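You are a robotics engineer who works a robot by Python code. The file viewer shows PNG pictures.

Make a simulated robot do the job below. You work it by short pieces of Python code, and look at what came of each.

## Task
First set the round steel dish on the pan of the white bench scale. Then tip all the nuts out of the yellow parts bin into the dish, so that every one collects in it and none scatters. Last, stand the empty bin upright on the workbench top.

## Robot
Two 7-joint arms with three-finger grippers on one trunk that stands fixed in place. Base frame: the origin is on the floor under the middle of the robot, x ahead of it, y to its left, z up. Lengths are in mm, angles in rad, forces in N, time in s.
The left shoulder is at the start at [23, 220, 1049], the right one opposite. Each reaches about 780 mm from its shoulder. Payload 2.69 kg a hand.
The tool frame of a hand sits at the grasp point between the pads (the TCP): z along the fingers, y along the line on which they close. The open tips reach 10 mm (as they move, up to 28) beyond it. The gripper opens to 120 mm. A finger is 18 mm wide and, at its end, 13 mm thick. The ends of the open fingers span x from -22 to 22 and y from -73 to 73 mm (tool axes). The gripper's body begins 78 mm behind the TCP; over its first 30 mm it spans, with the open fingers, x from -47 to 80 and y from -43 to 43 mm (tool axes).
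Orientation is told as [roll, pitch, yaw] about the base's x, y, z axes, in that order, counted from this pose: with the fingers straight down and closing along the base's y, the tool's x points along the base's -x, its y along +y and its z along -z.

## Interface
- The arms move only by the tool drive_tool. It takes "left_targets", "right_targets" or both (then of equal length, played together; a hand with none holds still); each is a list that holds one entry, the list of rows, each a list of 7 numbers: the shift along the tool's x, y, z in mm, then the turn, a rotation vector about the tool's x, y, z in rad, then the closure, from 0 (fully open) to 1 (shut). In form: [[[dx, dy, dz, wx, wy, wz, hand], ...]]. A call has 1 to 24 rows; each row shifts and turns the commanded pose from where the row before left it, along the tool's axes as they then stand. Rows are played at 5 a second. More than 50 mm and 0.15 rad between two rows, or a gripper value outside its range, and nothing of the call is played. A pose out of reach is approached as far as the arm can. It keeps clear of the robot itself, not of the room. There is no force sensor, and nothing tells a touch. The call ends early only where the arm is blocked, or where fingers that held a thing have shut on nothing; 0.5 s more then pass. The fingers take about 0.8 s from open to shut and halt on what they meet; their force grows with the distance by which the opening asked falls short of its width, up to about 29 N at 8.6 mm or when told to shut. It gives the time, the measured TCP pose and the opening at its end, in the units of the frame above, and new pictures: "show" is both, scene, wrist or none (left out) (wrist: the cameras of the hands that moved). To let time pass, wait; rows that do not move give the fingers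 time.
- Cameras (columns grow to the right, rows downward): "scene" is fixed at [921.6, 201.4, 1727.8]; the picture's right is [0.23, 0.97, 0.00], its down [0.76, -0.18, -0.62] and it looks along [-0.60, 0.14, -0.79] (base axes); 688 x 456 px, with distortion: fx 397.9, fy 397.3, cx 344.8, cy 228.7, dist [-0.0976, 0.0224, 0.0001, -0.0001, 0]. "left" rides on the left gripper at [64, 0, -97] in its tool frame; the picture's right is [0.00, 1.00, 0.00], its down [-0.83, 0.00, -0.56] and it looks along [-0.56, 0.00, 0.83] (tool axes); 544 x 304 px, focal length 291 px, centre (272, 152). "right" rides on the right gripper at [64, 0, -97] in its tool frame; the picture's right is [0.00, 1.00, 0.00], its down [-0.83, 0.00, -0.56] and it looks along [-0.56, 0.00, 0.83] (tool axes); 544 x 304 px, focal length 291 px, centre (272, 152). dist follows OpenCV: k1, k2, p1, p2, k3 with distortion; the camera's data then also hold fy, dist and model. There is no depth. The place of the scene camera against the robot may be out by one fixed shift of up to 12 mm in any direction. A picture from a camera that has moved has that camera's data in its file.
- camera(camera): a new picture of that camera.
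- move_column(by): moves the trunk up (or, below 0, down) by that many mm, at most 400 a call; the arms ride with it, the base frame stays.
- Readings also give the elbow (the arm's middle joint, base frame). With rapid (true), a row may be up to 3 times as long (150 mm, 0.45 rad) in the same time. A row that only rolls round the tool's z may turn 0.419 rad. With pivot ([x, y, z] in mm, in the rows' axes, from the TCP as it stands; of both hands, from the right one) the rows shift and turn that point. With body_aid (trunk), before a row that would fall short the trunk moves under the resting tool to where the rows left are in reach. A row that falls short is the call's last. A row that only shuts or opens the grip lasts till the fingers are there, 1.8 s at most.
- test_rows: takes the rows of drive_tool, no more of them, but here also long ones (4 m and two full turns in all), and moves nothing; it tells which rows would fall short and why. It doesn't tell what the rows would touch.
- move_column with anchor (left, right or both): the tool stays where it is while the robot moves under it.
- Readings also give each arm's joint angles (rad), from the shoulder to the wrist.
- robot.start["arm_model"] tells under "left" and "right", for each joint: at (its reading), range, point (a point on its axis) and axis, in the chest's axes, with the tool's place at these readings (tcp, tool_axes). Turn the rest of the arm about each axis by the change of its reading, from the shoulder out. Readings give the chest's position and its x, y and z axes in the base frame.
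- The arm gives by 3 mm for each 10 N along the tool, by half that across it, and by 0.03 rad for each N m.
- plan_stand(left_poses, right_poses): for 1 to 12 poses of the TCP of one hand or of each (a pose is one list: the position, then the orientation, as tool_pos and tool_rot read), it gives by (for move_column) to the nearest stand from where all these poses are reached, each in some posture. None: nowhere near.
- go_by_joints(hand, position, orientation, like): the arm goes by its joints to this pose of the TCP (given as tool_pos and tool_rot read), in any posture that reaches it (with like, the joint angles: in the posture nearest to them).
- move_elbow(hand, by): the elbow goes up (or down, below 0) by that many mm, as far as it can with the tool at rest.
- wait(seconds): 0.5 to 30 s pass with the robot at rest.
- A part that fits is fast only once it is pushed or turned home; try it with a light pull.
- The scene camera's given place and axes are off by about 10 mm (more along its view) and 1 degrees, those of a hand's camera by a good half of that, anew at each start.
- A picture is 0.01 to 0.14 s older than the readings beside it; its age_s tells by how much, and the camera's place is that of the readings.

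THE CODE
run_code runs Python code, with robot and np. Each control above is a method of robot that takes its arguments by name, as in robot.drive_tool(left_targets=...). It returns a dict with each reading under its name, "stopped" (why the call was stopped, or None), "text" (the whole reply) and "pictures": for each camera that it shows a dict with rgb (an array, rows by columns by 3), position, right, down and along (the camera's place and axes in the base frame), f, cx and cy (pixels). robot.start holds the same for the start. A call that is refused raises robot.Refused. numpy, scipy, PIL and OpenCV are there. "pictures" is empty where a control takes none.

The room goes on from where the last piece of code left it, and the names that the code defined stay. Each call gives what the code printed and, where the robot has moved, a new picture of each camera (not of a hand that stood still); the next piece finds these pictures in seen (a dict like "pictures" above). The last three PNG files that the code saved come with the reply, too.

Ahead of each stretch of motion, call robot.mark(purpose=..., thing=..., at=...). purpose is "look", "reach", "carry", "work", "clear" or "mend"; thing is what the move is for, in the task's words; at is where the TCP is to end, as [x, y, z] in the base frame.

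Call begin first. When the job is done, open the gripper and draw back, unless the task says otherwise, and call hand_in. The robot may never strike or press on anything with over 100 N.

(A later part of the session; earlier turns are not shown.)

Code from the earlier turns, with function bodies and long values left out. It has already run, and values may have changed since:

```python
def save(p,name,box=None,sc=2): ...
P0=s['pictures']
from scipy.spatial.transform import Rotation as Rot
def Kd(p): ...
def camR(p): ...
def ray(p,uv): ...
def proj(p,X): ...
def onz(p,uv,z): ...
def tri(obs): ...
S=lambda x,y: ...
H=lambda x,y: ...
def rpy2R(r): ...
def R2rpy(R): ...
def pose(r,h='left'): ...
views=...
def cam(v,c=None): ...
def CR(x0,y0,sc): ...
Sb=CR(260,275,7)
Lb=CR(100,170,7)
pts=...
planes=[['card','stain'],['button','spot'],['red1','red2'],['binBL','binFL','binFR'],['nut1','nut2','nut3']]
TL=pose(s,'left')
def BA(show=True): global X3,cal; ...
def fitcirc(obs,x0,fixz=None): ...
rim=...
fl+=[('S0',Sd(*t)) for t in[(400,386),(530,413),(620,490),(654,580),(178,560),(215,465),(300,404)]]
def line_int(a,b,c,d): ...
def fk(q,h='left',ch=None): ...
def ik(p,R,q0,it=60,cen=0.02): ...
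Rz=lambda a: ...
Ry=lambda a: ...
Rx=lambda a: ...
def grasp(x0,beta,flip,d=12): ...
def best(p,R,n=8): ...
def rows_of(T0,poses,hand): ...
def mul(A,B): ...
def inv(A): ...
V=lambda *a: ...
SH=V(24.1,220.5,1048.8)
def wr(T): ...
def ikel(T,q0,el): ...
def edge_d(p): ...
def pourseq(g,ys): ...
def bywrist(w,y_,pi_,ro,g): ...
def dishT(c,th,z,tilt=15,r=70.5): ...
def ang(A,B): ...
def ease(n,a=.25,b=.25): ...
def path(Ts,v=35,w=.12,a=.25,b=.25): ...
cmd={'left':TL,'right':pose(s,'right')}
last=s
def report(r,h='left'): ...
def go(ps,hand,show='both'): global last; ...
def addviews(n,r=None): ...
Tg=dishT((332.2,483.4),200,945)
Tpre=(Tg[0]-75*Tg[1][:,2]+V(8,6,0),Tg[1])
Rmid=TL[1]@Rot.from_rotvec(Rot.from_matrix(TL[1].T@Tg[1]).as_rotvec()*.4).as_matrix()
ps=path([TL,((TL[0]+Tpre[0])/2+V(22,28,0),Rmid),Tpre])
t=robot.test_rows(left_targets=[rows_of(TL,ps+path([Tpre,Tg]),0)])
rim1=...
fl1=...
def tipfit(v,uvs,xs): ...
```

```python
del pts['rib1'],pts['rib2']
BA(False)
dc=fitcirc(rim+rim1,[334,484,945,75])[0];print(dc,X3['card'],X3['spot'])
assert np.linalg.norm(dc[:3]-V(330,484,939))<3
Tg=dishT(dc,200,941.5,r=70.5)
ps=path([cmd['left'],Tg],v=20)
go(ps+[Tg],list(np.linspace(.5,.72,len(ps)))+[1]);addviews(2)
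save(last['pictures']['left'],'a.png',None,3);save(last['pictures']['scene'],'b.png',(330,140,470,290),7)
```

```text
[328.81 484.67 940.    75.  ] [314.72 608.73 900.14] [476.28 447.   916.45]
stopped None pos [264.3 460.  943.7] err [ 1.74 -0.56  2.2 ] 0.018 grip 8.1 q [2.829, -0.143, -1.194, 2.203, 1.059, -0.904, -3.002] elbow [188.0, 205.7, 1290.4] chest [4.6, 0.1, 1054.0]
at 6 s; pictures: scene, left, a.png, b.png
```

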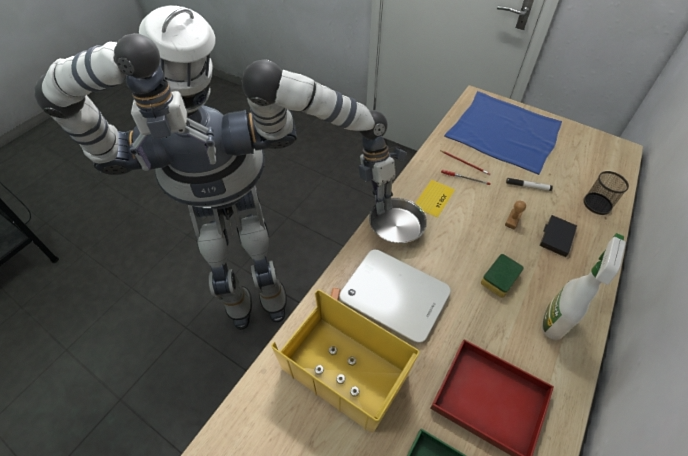

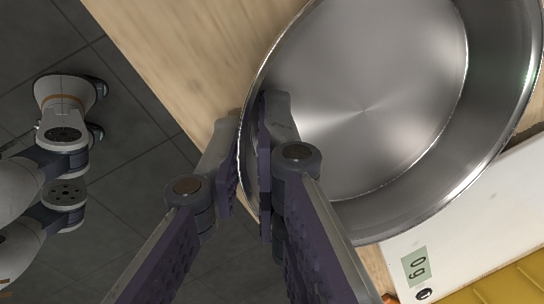

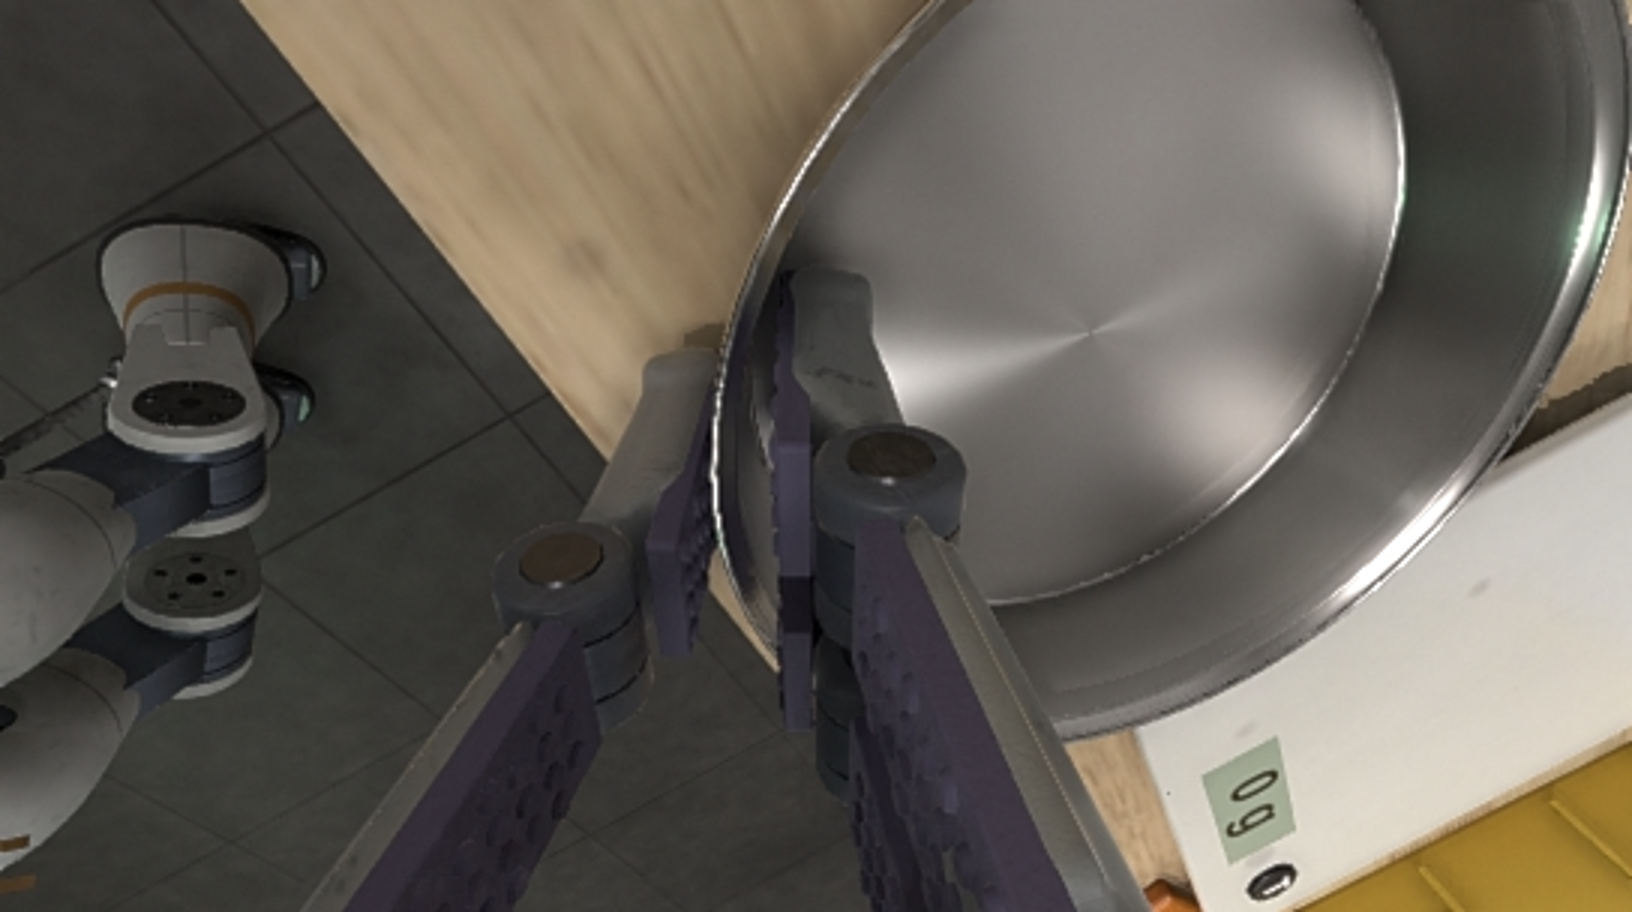

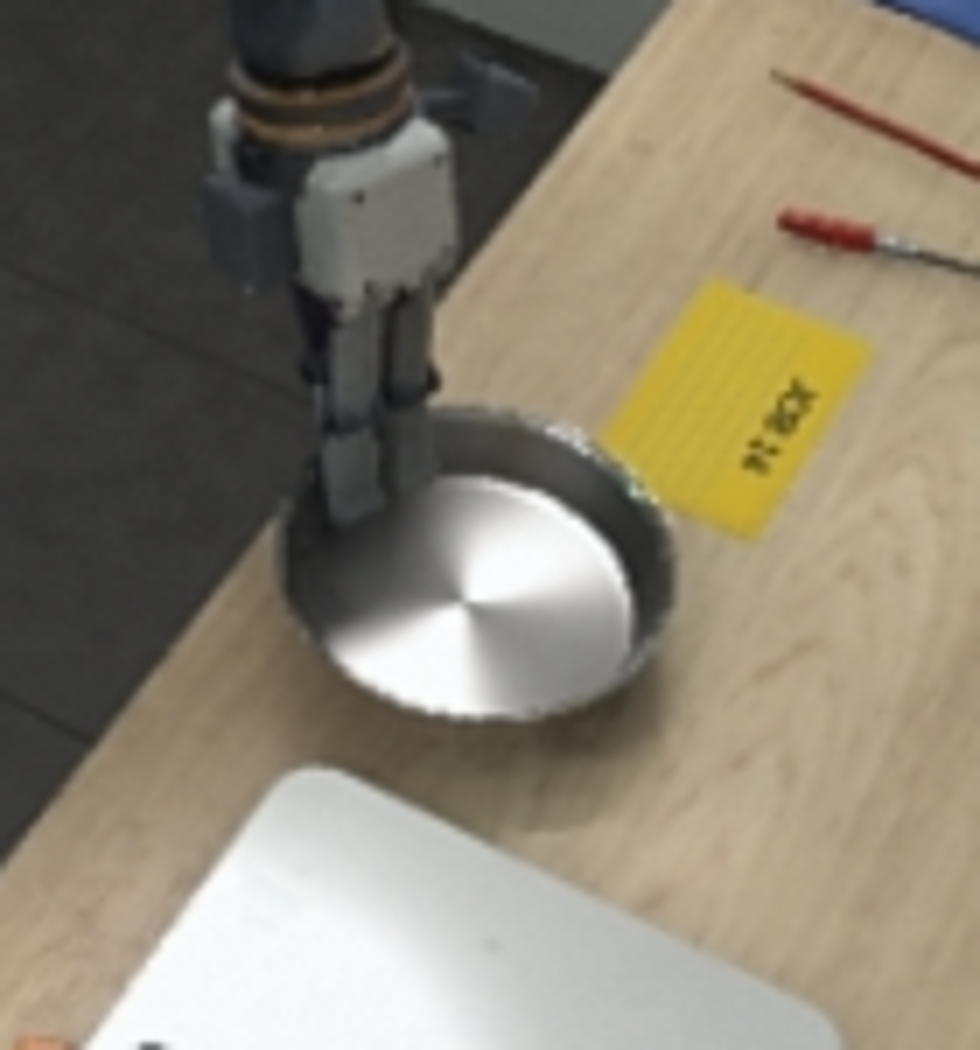

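```python
pts['button']['L2']=H(1271,882);pts['spot']['L2']=H(1479,587);pts['stain2']['L2']=H(583,257)
pts['stain2'].pop('L0')
pts['d1']=dict(L0=H(773,423),L2=H(1202,774));pts['d2']=dict(L0=H(800,449),L2=H(1279,738));pts['d3']=dict(L0=H(726,510),L2=H(1295,829));pts['d4']=dict(L0=H(699,485),L2=H(1228,864))
planes[1]+=['d1','d2','d3','d4']
BA()
zs=np.mean([X3[n][2] for n in planes[1]])
E=[[(650,498),(797,365)],[(858,368),(1058,548)],[(1055,595),(905,690)],[(850,690),(648,545)]]
E=[[onz(cam('L0'),H(*t),zs)[:2] for t in e] for e in E]
SC=np.array([line_int(*E[i],*E[(i+1)%4]) for i in range(4)]);print(SC,SC.mean(0),zs)
print('dish now',tri([(cam('L2'),H(1091,332)),(cam('S2'),CR(330,140,7)(470,604))]))
```

```text
dishc L0 [-0.87 -0.71]
stain2 L1 [ 4.67 -0.38]
L0 [ 0.99  1.2  -0.04 -0.25 -0.85 -0.3  -0.2   0.3   0.26 -0.75  0.12  0.36]
R0 [ 0.22  0.15 -0.9  -0.15 -0.08  0.43 -0.33  0.27  0.57 -0.72 -0.05 -0.1 ]
known [ 0.51 -0.8 ]
known [ 0.14 -0.26]
[ 9.18 -0.07  2.97] [-0.24  0.04 -0.59]
[ 5.23 10.63  2.71] [ 0.49 -0.61 -0.18]
[ 5.18 -1.21  0.72] [ 0.32  0.44 -0.55]
[ 8.98 60.62]
button [497.2  322.86 918.29] [1.53 1.6  1.72]
dishc [329.9  484.39 909.02] [1.17 0.77 2.42]
card [315.77 609.53 900.52] [1.38 1.38 2.19]
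red1 [669.89 527.74 928.28] [2.46 2.03 2.42]
red2 [779.03 415.56 927.55] [2.81 2.61 2.41]
binBL [ 701.65  398.59 1023.33] [2.53 2.11 1.9 ]
binFL [ 532.8   242.43 1023.33] [1.94 1.75 1.83]
binFR [ 631.62  136.53 1023.63] [2.58 2.21 1.84]
spot [476.73 446.9  917.66] [1.36 1.08 1.76]
stain [628.84 100.35 899.68] [2.57 2.73 2.09]
nut1 [650.61 286.21 910.26] [2.39 2.33 2.42]
nut2 [682.46 254.99 910.38] [2.54 2.41 2.35]
nut3 [713.38 277.38 910.28] [2.65 2.49 2.45]
stain2 [241.82 472.94 899.82] [0.69 0.85 2.21]
d1 [429.53 375.33 917.98] [1.5  1.42 1.77]
d2 [447.24 390.3  918.18] [1.51 1.3  1.78]
d3 [489.08 348.35 917.29] [1.81 1.76 1.84]
d4 [470.81 333.05 917.75] [1.54 1.58 1.76]
[[380.8  404.25]
 [535.85 561.29]
 [655.47 438.34]
 [499.57 285.02]] [517.92 422.23] 917.8586561286548
dish now (array([328.78, 485.9 , 912.76]), [0.6, 0.6])
at 6 s; pictures: none, as the robot has not moved
```

```python
DC=V(522,426)
Tp=dishT(DC,175,941.5+17.5,r=70)
W=[cmd['left'],(Tg[0]+V(6,0,42),Tg[1]),dishT((430,455),190,1000,r=70),dishT(DC+V(-10,2),176,987,r=70),(Tp[0]+V(0,0,10),Tp[1])]
ps=path(W,v=22,w=.08,b=.35)
t=robot.test_rows(left_targets=[rows_of(cmd['left'],ps+[Tp],1)]);print(len(ps),t['text'])
if 'every row' in t['text']:
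    robot.mark(purpose='carry',thing='round steel dish',at=[float(x) for x in Tp[0]])
    go(ps,1);addviews(3);save(last['pictures']['left'],'a.png',None,3);save(last['pictures']['scene'],'b.png',(320,200,470,350),7)
```

```text
16 every row is in reach
stopped None pos [452.5 431.4 969.5] err [ 0.23 -0.7   0.5 ] 0.004 grip 7.6 q [2.597, -0.084, -0.988, 1.491, 0.977, -1.169, -2.779] elbow [245.5, 221.0, 1241.6] chest [4.9, 0.3, 1053.6]
at 9 s; pictures: scene, left, a.png, b.png
```

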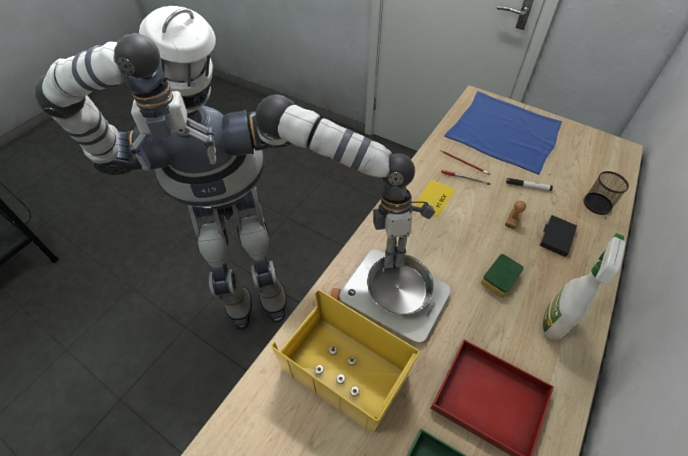

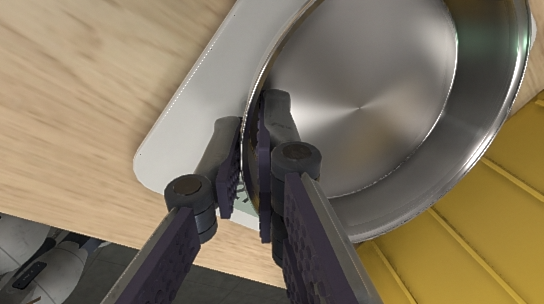

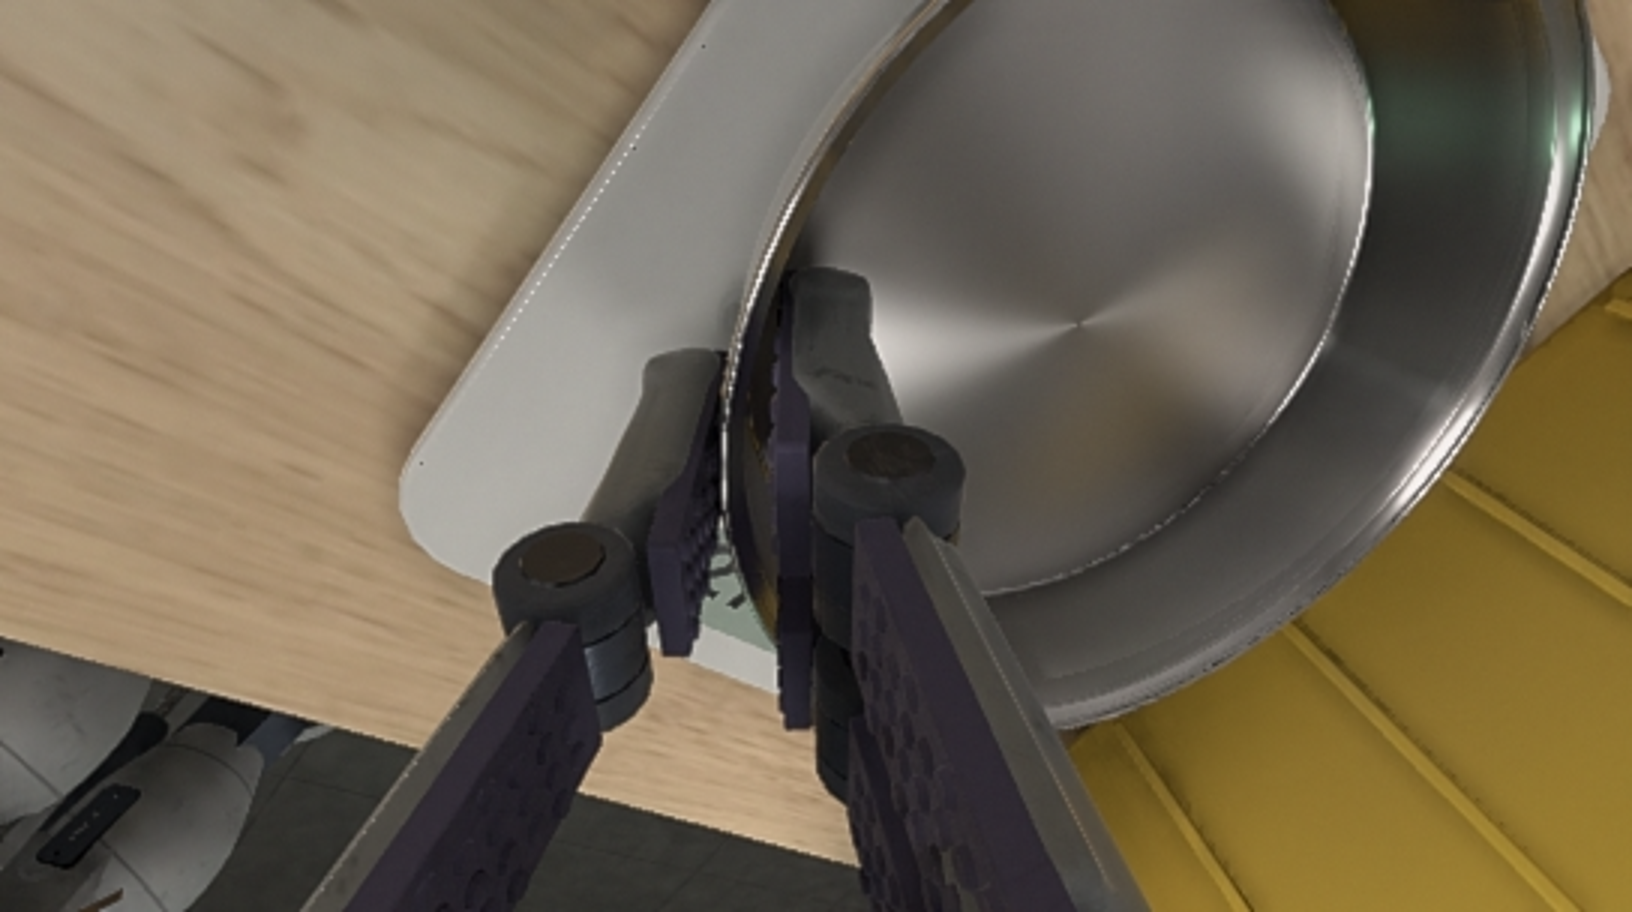

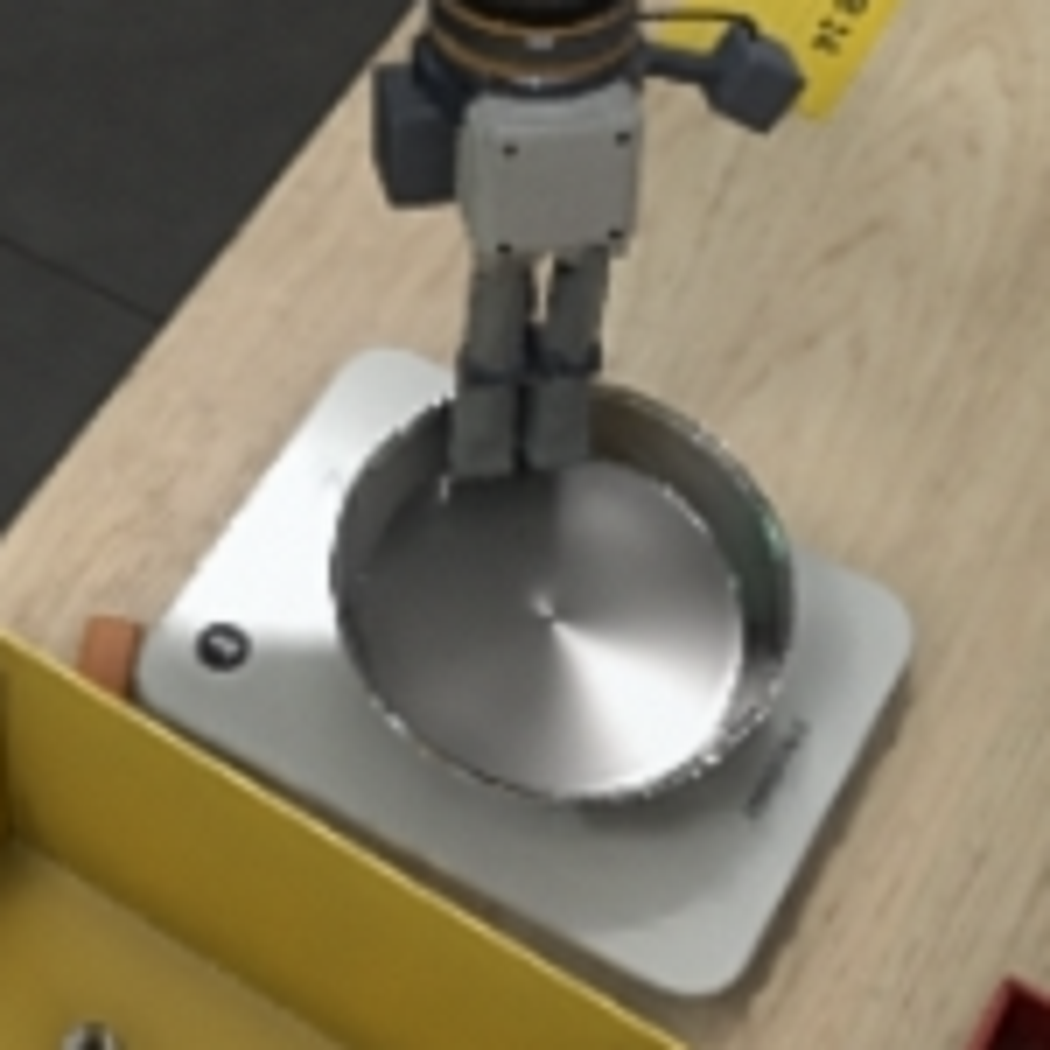

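```python
Tp2=(Tp[0]+V(0,0,1),Tp[1])
ps=path([cmd['left'],Tp2],v=5,a=.1,b=.5)
go(ps+[Tp2],[1]*len(ps)+[.72]);addviews(4);save(last['pictures']['left'],'a.png',None,3)
B0=(V(631.6,136.5,1023.4),Rz(42.8));g=grasp(87,30,1,d=12);Tb=mul(B0,g)
Tbp=(Tb[0]+B0[1]@V(-28,0,68),Tb[1])
def slerp(A,B,t): return A@Rot.from_rotvec(Rot.from_matrix(A.T@B).as_rotvec()*t).as_matrix()
W=[Tp2,(Tp2[0]-42*Tp2[1][:,2],Tp2[1]),(V(490,385,1062),slerp(Tp2[1],Tb[1],.45)),Tbp]
ps=path(W,v=30,w=.11)
t=robot.test_rows(left_targets=[rows_of(cmd['left'],ps+path([Tbp,Tb]),.7)]);print(len(ps),t['text'])
```

```text
stopped None pos [451.8 431.8 959.9] err [-0.47 -0.3  -0.1 ] 0.004 grip 33.0 q [2.592, -0.08, -0.974, 1.51, 0.986, -1.141, -2.794] elbow [243.3, 220.6, 1239.7] chest [4.5, -0.7, 1054.5]
13 every row is in reach
at 11 s; pictures: scene, left, a.png
```

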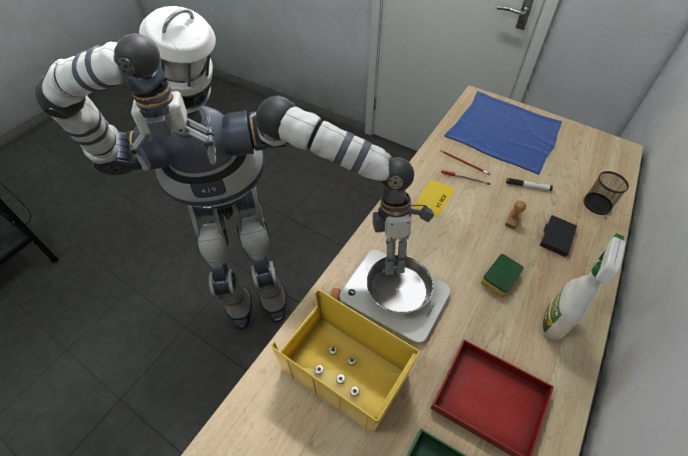

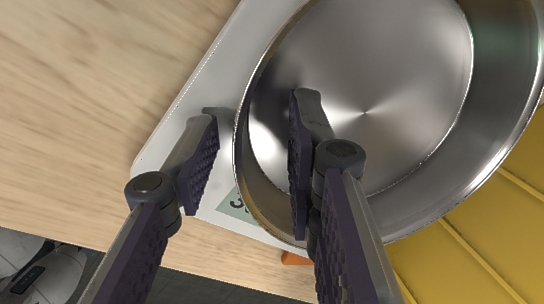

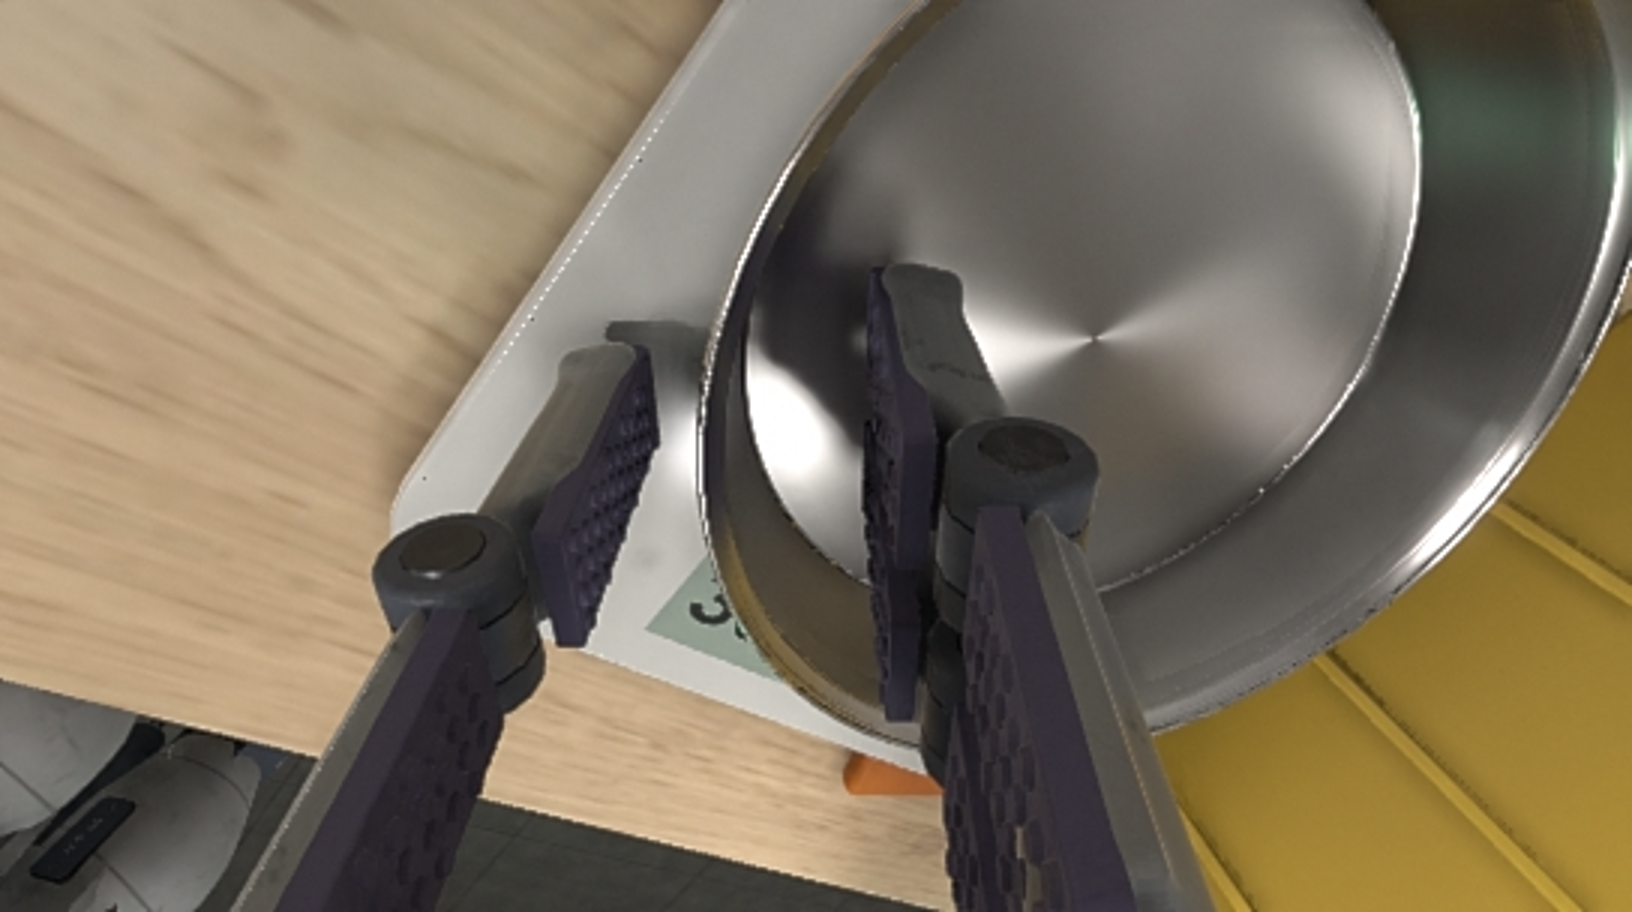

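```python
robot.mark(purpose='reach',thing='yellow parts bin',at=[float(x) for x in Tb[0]])
go(ps,[.72]*4+list(np.linspace(.72,.55,len(ps)-4)));addviews(5)
save(last['pictures']['left'],'a.png',None,3);save(last['pictures']['scene'],'b.png',(260,200,470,440),5)
```

```text
stopped None pos [ 575.1  280.9 1078.8] err [-2.29 -0.98 -0.6 ] 0.003 grip 54.4 q [2.674, -0.278, -0.518, 0.981, 0.258, -1.121, -2.578] elbow [231.7, 151.4, 1246.6] chest [4.4, -0.7, 1054.4]
at 14 s; pictures: scene, left, a.png, b.png
```

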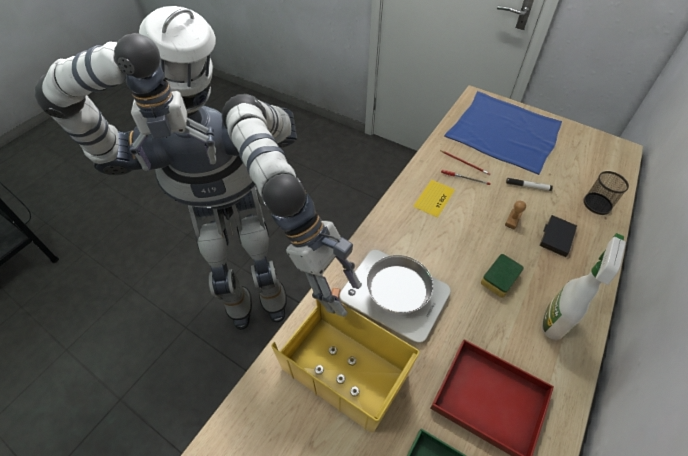

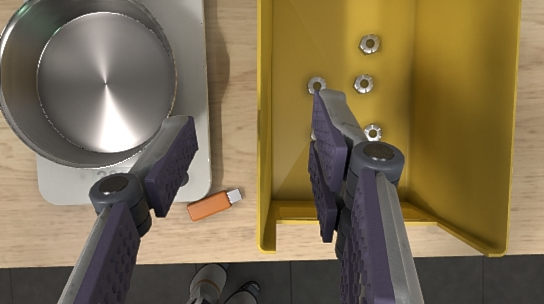

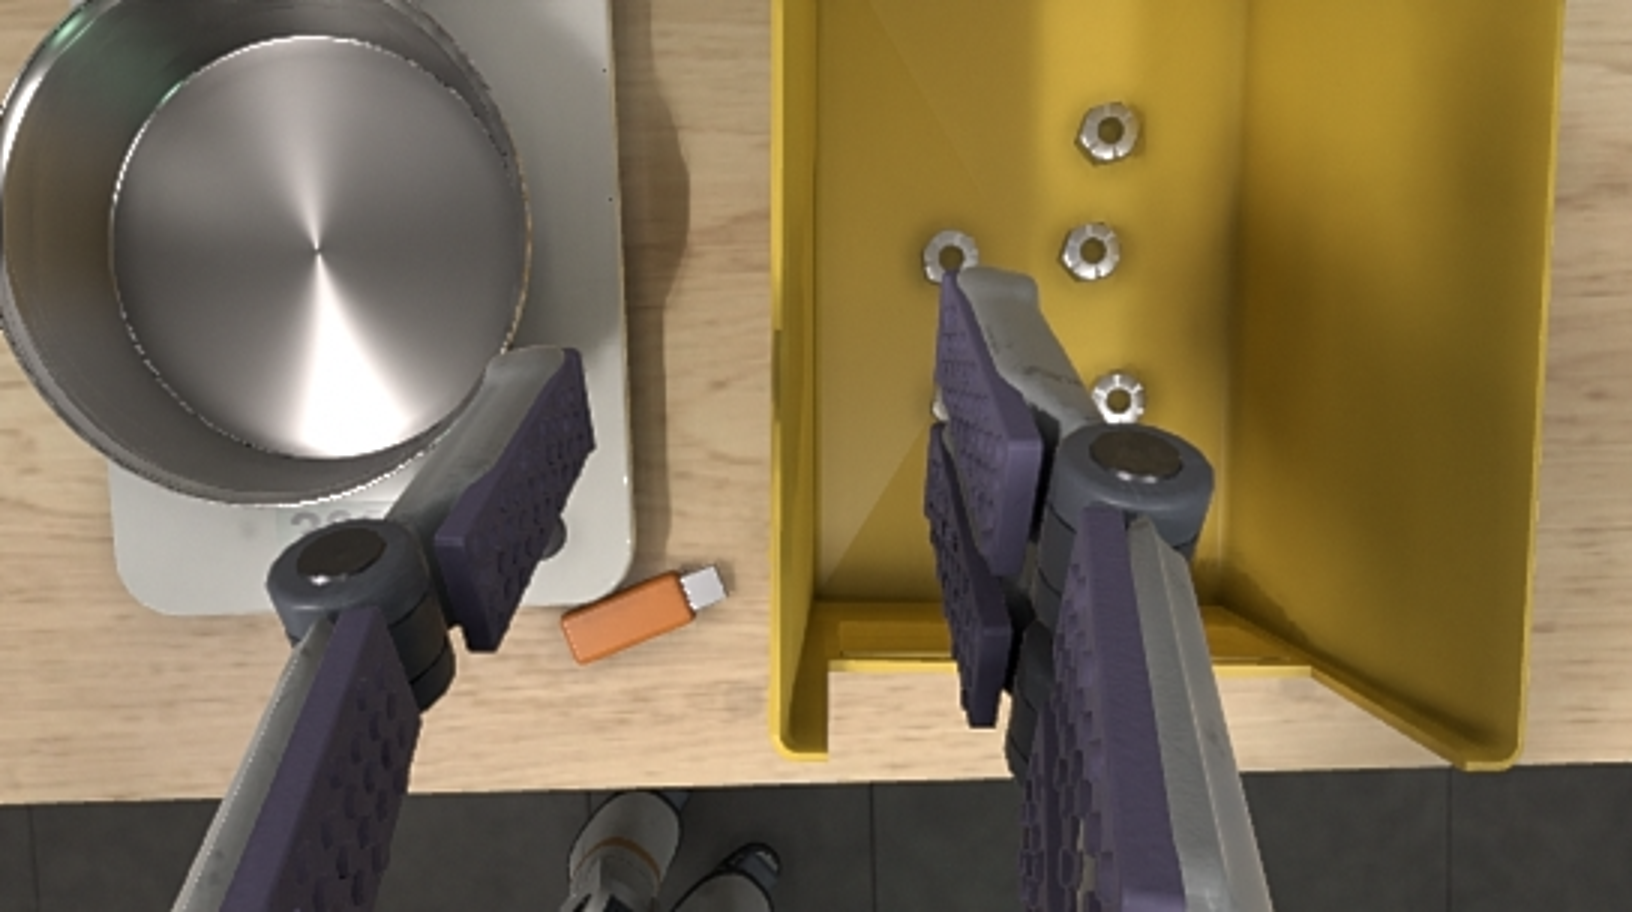

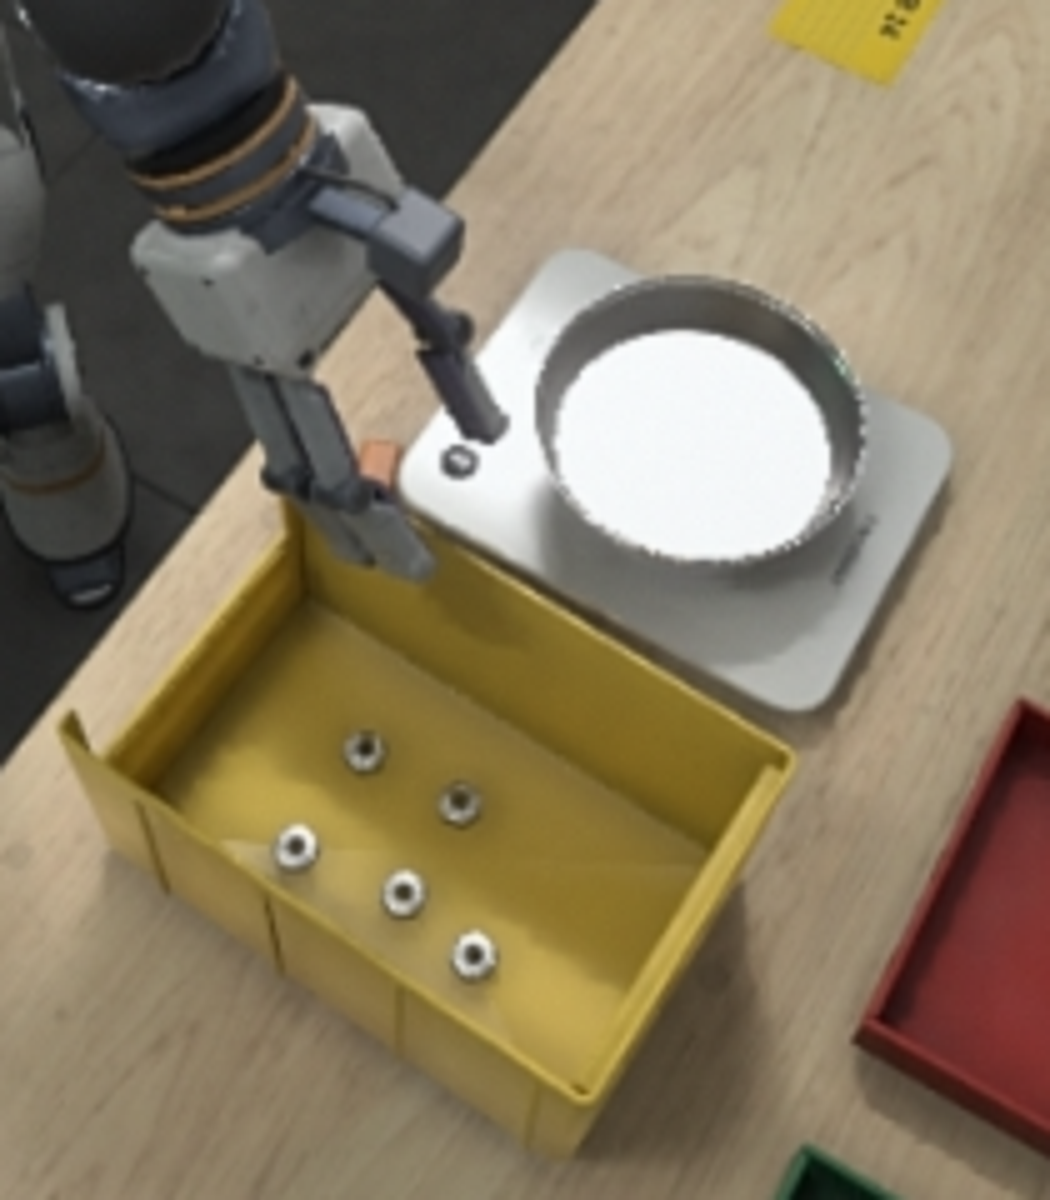

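```python
save(views['L5'][1],'a.png',(250,170,544,280),5)
pts['nut1']['L5']=H(950,256);pts['nut2']['L5']=H(1093,250);pts['nut3']['L5']=H(1111,130)
pts['nut4']=dict(S0=Sb(414,659),L5=H(1119,398));planes[4].append('nut4')
pts['binFR']['L5']=H(1519,763);pts['binFL']['L5']=H(779,750)
BA()
S5=CR(260,200,5)
rim5=[('L5',H(*t)) for t in[(75,3),(30,60),(3,120),(5,335),(40,400),(105,460),(190,495),(270,505),(350,495),(420,458),(505,355),(528,270),(526,190),(500,105),(455,35),(422,3)]]
rim5+=[('S5',S5(*t)) for t in[(690,275),(770,290),(835,338),(868,420),(850,495),(790,548),(720,563),(630,545),(560,485),(534,405),(550,345),(610,292)]]
fl5=[('L5',H(*t)) for t in[(310,36),(220,57),(150,118),(113,220),(125,320),(180,405),(260,450),(340,459),(410,437),(470,125),(400,62)]]
print(fitcirc(rim5,[522,426,957,75]),fitcirc(fl5,[522,426,927,64],926),[onz(cam('L5'),H(318,250),z) for z in(920,924,928)],tri([(cam('L5'),H(318,250)),(cam('L4'),H(1094,339))]))
print('edge',[ (edge_d(onz(cam('L5'),H(*t),900))) for t in[(0,803),(700,787),(1630,762)]])
```

```text
dishc L0 [-0.82 -1.1 ]
binFR L0 [-1.    0.05]
spot L1 [1.08 0.01]
stain2 L1 [ 5.03 -0.57]
L0 [ 0.63  0.7  -0.35 -0.74 -0.8  -0.15 -0.25  0.53  0.17 -0.51 -0.05  0.62]
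R0 [ 0.34  0.51 -0.62  0.05 -0.08  0.25 -0.31  0.1   0.6  -0.91  0.   -0.35]
known [ 0.91 -0.82]
known [ 0.31 -0.26]
[10.53  0.89  7.48] [-0.43 -0.08 -0.63]
[ 5.29 11.09  3.18] [ 0.36 -0.76 -0.33]
[ 5.64 -0.85  1.13] [ 0.08  0.29 -0.46]
[ 9.06 60.57]
button [498.95 321.72 917.36] [0.99 0.83 1.39]
dishc [330.58 483.76 907.38] [1.07 0.63 2.06]
card [316.55 608.5  900.05] [0.94 1.19 2.  ]
red1 [671.91 527.72 927.74] [1.54 1.35 2.08]
red2 [781.72 415.49 927.11] [1.53 1.41 2.1 ]
binBL [ 703.65  398.44 1023.65] [1.35 1.19 1.76]
binFL [ 534.64  241.74 1023.59] [0.61 0.51 1.67]
binFR [ 633.35  134.71 1024.75] [0.77 0.77 1.65]
spot [478.08 446.41 916.46] [0.96 0.64 1.37]
stain [631.62  98.5  899.58] [1.38 1.21 1.92]
nut1 [653.21 285.99 910.57] [0.79 0.67 2.1 ]
nut2 [685.46 254.15 910.75] [0.86 0.67 2.03]
nut3 [716.33 276.29 910.78] [0.97 0.7  2.1 ]
stain2 [242.01 472.63 899.51] [0.65 0.78 2.08]
d1 [431.04 374.29 916.91] [1.26 1.02 1.45]
d2 [448.78 389.41 917.08] [1.13 0.8  1.42]
d3 [491.03 347.1  916.16] [1.4  1.15 1.49]
d4 [472.55 331.84 916.75] [1.22 0.98 1.42]
nut4 [657.21 215.09 910.79] [0.82 0.75 2.14]
(array([519.43, 428.24, 957.17,  75.45]), np.float64(1.9759522305218553)) (array([517.84, 429.66, 926.  ,  63.5 ]), np.float64(1.232457653766744)) [array([517.7 , 432.22, 920.  ]), array([518.79, 430.02, 924.  ]), array([519.87, 427.83, 928.  ])] (array([520.13, 427.08, 929.24]), [0.1, 0.1])
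edge [np.float64(-8.662949693897815), np.float64(-8.305572787551853), np.float64(-6.543566012335887)]
at 14 s; pictures: a.png
```

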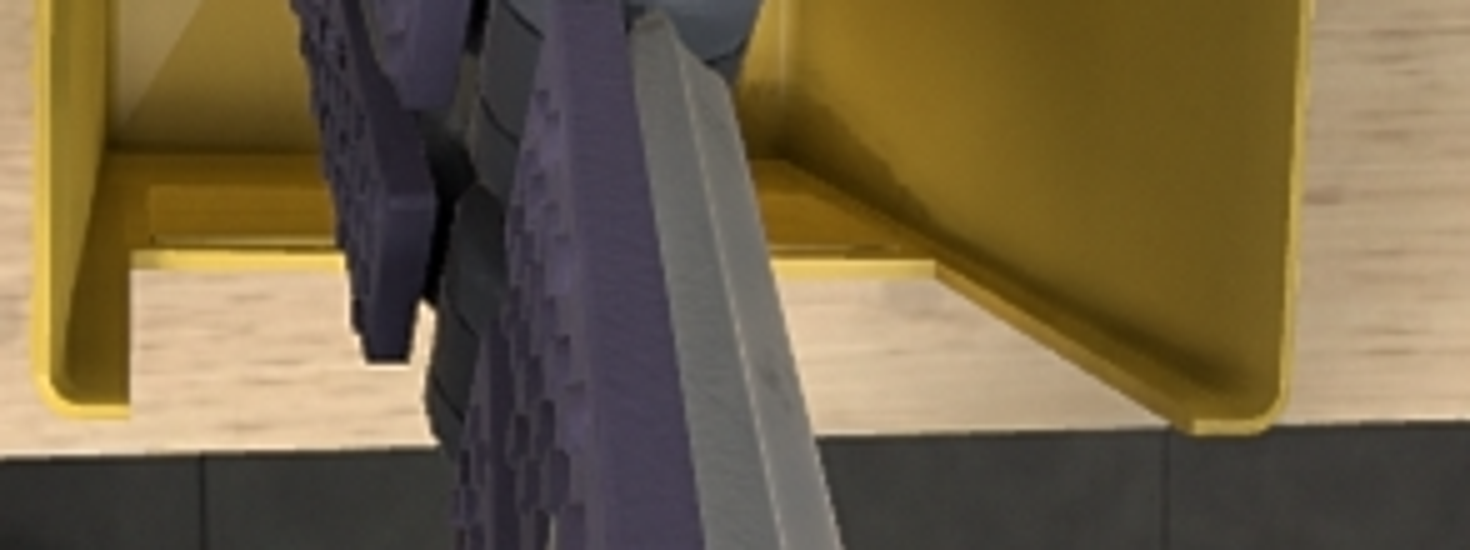

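```python
DC=V(519.5,428.2);ZR=957.
B0=(V(632.6,134.2,1024.),Rz(42.84))
for t in [(777,20),(777,400),(776,720),(1563,20),(1526,720),(1490,770),(805,758)]:
    print(t,B0[1].T@(onz(cam('L5'),H(*t),1024)-B0[0]))
def edge_d(p): return (p[...,0]-567)*.71+(p[...,1]-133)*.704+8
gx,gy,gz=np.meshgrid(np.linspace(0,231,78),np.linspace(-2,148,51),np.linspace(-124,0,42),indexing='ij')
m=(gx==0)|(gx==231)|(gy==-2)|(gy==148)|(gz==-124);BP=np.c_[gx[m],gy[m],gz[m]]
def d_bench(P): return np.hypot(np.maximum(0,-edge_d(P)),np.maximum(0,P[...,2]-900))
def d_dish(P):
    r=np.linalg.norm(P[:,:2]-DC,axis=1);z=P[:,2]
    return np.minimum(np.hypot(r-(72-.2*np.maximum(0,ZR-z)),np.maximum(0,z-ZR+3))-3,np.where(r<140,z-926,999))
HP=np.array([[x,y,z] for x in(-47,40) for y in(-43,43) for z in(-140,-78)]+[[x,y,z] for x in(50,95) for y in(-25,35) for z in(-135,-88)],float)
def clear(T,g):
    B=mul(T,inv(g));P=B[0]+BP@B[1].T;Hh=T[0]+HP@T[1].T
    return dict(bin_bench=d_bench(P).min(),bin_dish=d_dish(P).min(),hand=d_bench(Hh).min(),wrist=min(d_bench(T[0]-k*T[1][:,2])-35 for k in(150,170,190,220)),reach=np.linalg.norm(wr(T)-SH))
def binR(y_,pi_,ro): return Rz(y_)@Ry(pi_)@Rx(ro)
def overdish(y_,pi_,ro,z,g,off=18):
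    R=binR(y_,pi_,ro);e=binR(y_,pi_,115)[:2,2];e=e/np.linalg.norm(e)
    return mul((np.r_[DC+off*e,z],R),g)
g=grasp(90,30,1,d=14);g[0][1]=145.;Tb=mul(B0,g)
def plan(g,yaw):
    return [mul(B0,g),mul((B0[0]+V(-5,0,45),binR(42,-5,0)),g),bywrist((480,260,1245),35,-30,10,g),bywrist((470,305,1240),17,-36,40,g),bywrist((430,305,1185),yaw+12,-31,70,g),overdish(yaw,-26,90,980,g),overdish(yaw,-24,105,952,g),overdish(yaw,-22,118,947,g),overdish(yaw,-21,130,948,g),overdish(yaw,-20,140,965,g)]
for yaw in(-14,-18,-22,-26):
    W=plan(g,yaw);print(yaw,robot.test_rows(left_targets=[rows_of(cmd['left'],W,1)])['text'][:160])
for T in plan(g,-18): print(mul(T,inv(g))[0],wr(T),{k:round(v) for k,v in clear(T,g).items()})
```

```text
(777, 20) [143.63 146.07   0.  ]
(777, 400) [ 71.39 145.96   0.  ]
(776, 720) [  7.62 146.06   0.  ]
(1563, 20) [143.25  -1.71   0.  ]
(1526, 720) [ 9.13 -1.77  0.  ]
(1490, 770) [-1.02  4.74  0.  ]
(805, 758) [ -0.08 140.24   0.  ]
-14 every row is in reach
-18 every row is in reach
-22 every row is in reach
-26 every row is in reach
[ 632.6  134.2 1024. ] [ 519.23  226.82 1200.79] {'bin_bench': 0, 'bin_dish': 70, 'hand': 154, 'wrist': 205, 'reach': 518}
[ 627.6  134.2 1069. ] [ 504.21  218.21 1243.36] {'bin_bench': 45, 'bin_dish': 68, 'hand': 200, 'wrist': 251, 'reach': 518}
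[ 640.21  235.33 1082.49] [ 480.  260. 1245.] {'bin_bench': 76, 'bin_dish': 41, 'hand': 229, 'wrist': 276, 'reach': 498}
[ 613.35  351.5  1066.88] [ 470.  305. 1240.] {'bin_bench': 89, 'bin_dish': 60, 'hand': 245, 'wrist': 288, 'reach': 492}
[ 560.12  408.5  1026.76] [ 430.  305. 1185.] {'bin_bench': 89, 'bin_dish': 45, 'hand': 223, 'wrist': 250, 'reach': 436}
[517.48 410.31 980.  ] [ 385.17  267.42 1101.49] {'bin_bench': 78, 'bin_dish': 21, 'hand': 163, 'wrist': 168, 'reach': 368}
[517.23 410.34 952.  ] [ 398.87  229.79 1029.96] {'bin_bench': 50, 'bin_dish': 14, 'hand': 114, 'wrist': 102, 'reach': 375}
[516.97 410.38 947.  ] [413.88 208.17 981.2 ] {'bin_bench': 45, 'bin_dish': 14, 'hand': 86, 'wrist': 59, 'reach': 396}
[516.84 410.4  948.  ] [429.17 198.49 938.39] {'bin_bench': 47, 'bin_dish': 14, 'hand': 63, 'wrist': 23, 'reach': 420}
[516.7  410.42 965.  ] [442.99 198.09 918.43] {'bin_bench': 64, 'bin_dish': 29, 'hand': 54, 'wrist': 4, 'reach': 439}
at 14 s; pictures: scene
```

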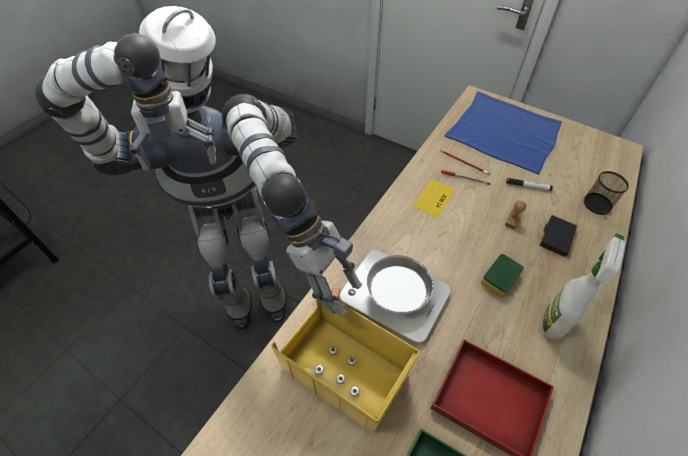

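```python
def onwall(v,uv,y,B=None):
    B=B or B0;o,d=ray(cam(v),uv);o=B[1].T@(o-B[0]);d=B[1].T@d;return o+d*(y-o[1])/d[1]
for t in[(632,500),(826,615),(1000,730),(722,178),(885,295),(1033,402)]: print(onwall('L0',Lb(*t),149))
for x0,be in[(105,33),(110,35),(110,37)]:
    g=grasp(x0,be,1,d=13);g[0][1]=146.
    print(x0,be)
    for yaw in(-20,-26,-32):
        W=plan(g,yaw);print(yaw,robot.test_rows(left_targets=[rows_of(cmd['left'],W,1)])['text'][:130],[round(clear(T,g)['wrist']) for T in W[-3:]],round(clear(W[0],g)['reach']))
    c=cam(('left',P0['left'],g));print(proj(c,[[3,0,-121],[10,4,-60],[10,4,-30]]).round().tolist())
```

```text
[ 38.81 149.   -10.71]
[ 96.49 149.   -12.15]
[153.99 149.   -10.5 ]
[  36.06  149.   -116.41]
[  94.89  149.   -116.37]
[ 152.82  149.   -116.07]
105 33
-20 every row is in reach [62, 26, 7] 520
-26 every row is in reach [66, 33, 15] 520
-32 every row is in reach [68, 37, 22] 520
[[451.0, 292.0], [509.0, 333.0], [562.0, 375.0]]
110 35
-20 every row is in reach [62, 27, 8] 517
-26 every row is in reach [65, 32, 15] 517
-32 left hand would fall short: row 6 (row 6: joint 5 at its end (1 is at the shoulder); short by 20.0 mm and 0.087 rad; another postu [67, 36, 21] 517
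[[454.0, 306.0], [514.0, 349.0], [569.0, 393.0]]
110 37
-20 every row is in reach [62, 27, 9] 512
-26 every row is in reach [64, 32, 15] 512
-32 left hand would fall short: row 6 (row 6: joint 5 at its end (1 is at the shoulder); short by 28.0 mm and 0.105 rad; another postu [66, 35, 20] 512
[[457.0, 314.0], [520.0, 356.0], [578.0, 401.0]]
at 14 s; pictures: scene
```

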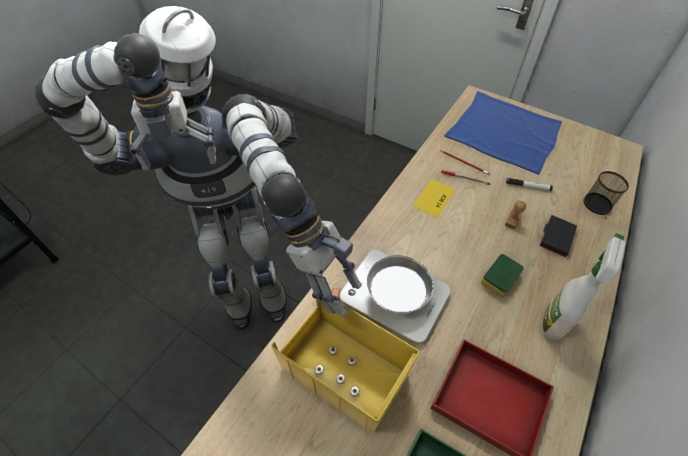

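```python
for x0,be in[(68,22),(68,26),(68,30)]:
    g=grasp(x0,be,1,d=14);g[0][1]=146.
    print(x0,be)
    for yaw in(-16,-22,-28):
        W=plan(g,yaw);print(yaw,robot.test_rows(left_targets=[rows_of(cmd['left'],W,1)])['text'][:130],[round(clear(T,g)['wrist']) for T in W[-3:]],[round(clear(T,g)['hand']) for T in W[-3:]],round(clear(W[0],g)['reach']))
    c=cam(('left',P0['left'],g));print(proj(c,[[3,0,-121],[10,4,-60],[10,4,-30]]).round().tolist())
```

```text
68 22
-16 every row is in reach [59, 21, 1] [78, 53, 47] 525
-22 every row is in reach [64, 30, 11] [78, 53, 47] 525
-28 every row is in reach [69, 35, 17] [78, 53, 47] 525
[[444.0, 213.0], [498.0, 244.0], [543.0, 275.0]]
68 26
-16 every row is in reach [58, 23, 4] [78, 54, 49] 514
-22 every row is in reach [63, 29, 12] [78, 54, 49] 514
-28 every row is in reach [66, 34, 17] [78, 54, 49] 514
[[447.0, 225.0], [502.0, 253.0], [551.0, 283.0]]
68 30
-16 every row is in reach [57, 25, 7] [79, 56, 47] 502
-22 every row is in reach [61, 29, 13] [79, 56, 47] 502
-28 every row is in reach [63, 33, 17] [79, 56, 47] 502
[[450.0, 236.0], [507.0, 261.0], [559.0, 290.0]]
at 14 s; pictures: scene
```

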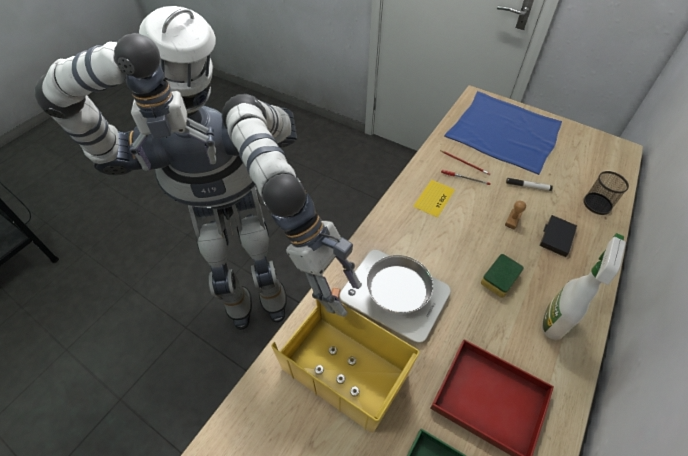

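```python
g=grasp(68,26,1,d=12);g[0][1]=146.;Tb=mul(B0,g)
ps=path([cmd['left'],Tb],v=20,b=.4)
go(ps+[Tb],list(np.linspace(.55,.78,len(ps)))+[1]);addviews(6)
save(last['pictures']['left'],'a.png',None,3);save(last['pictures']['scene'],'b.png',(260,200,470,440),5)
```

```text
stopped None pos [ 583.5  286.5 1011.8] err [ 0.31 -0.99 -0.2 ] 0.007 grip 3.3 q [2.601, -0.206, -0.403, 1.035, 0.18, -1.014, -2.529] elbow [247.4, 170.8, 1231.1] chest [3.2, 0.2, 1054.4]
at 17 s; pictures: scene, left, a.png, b.png
```

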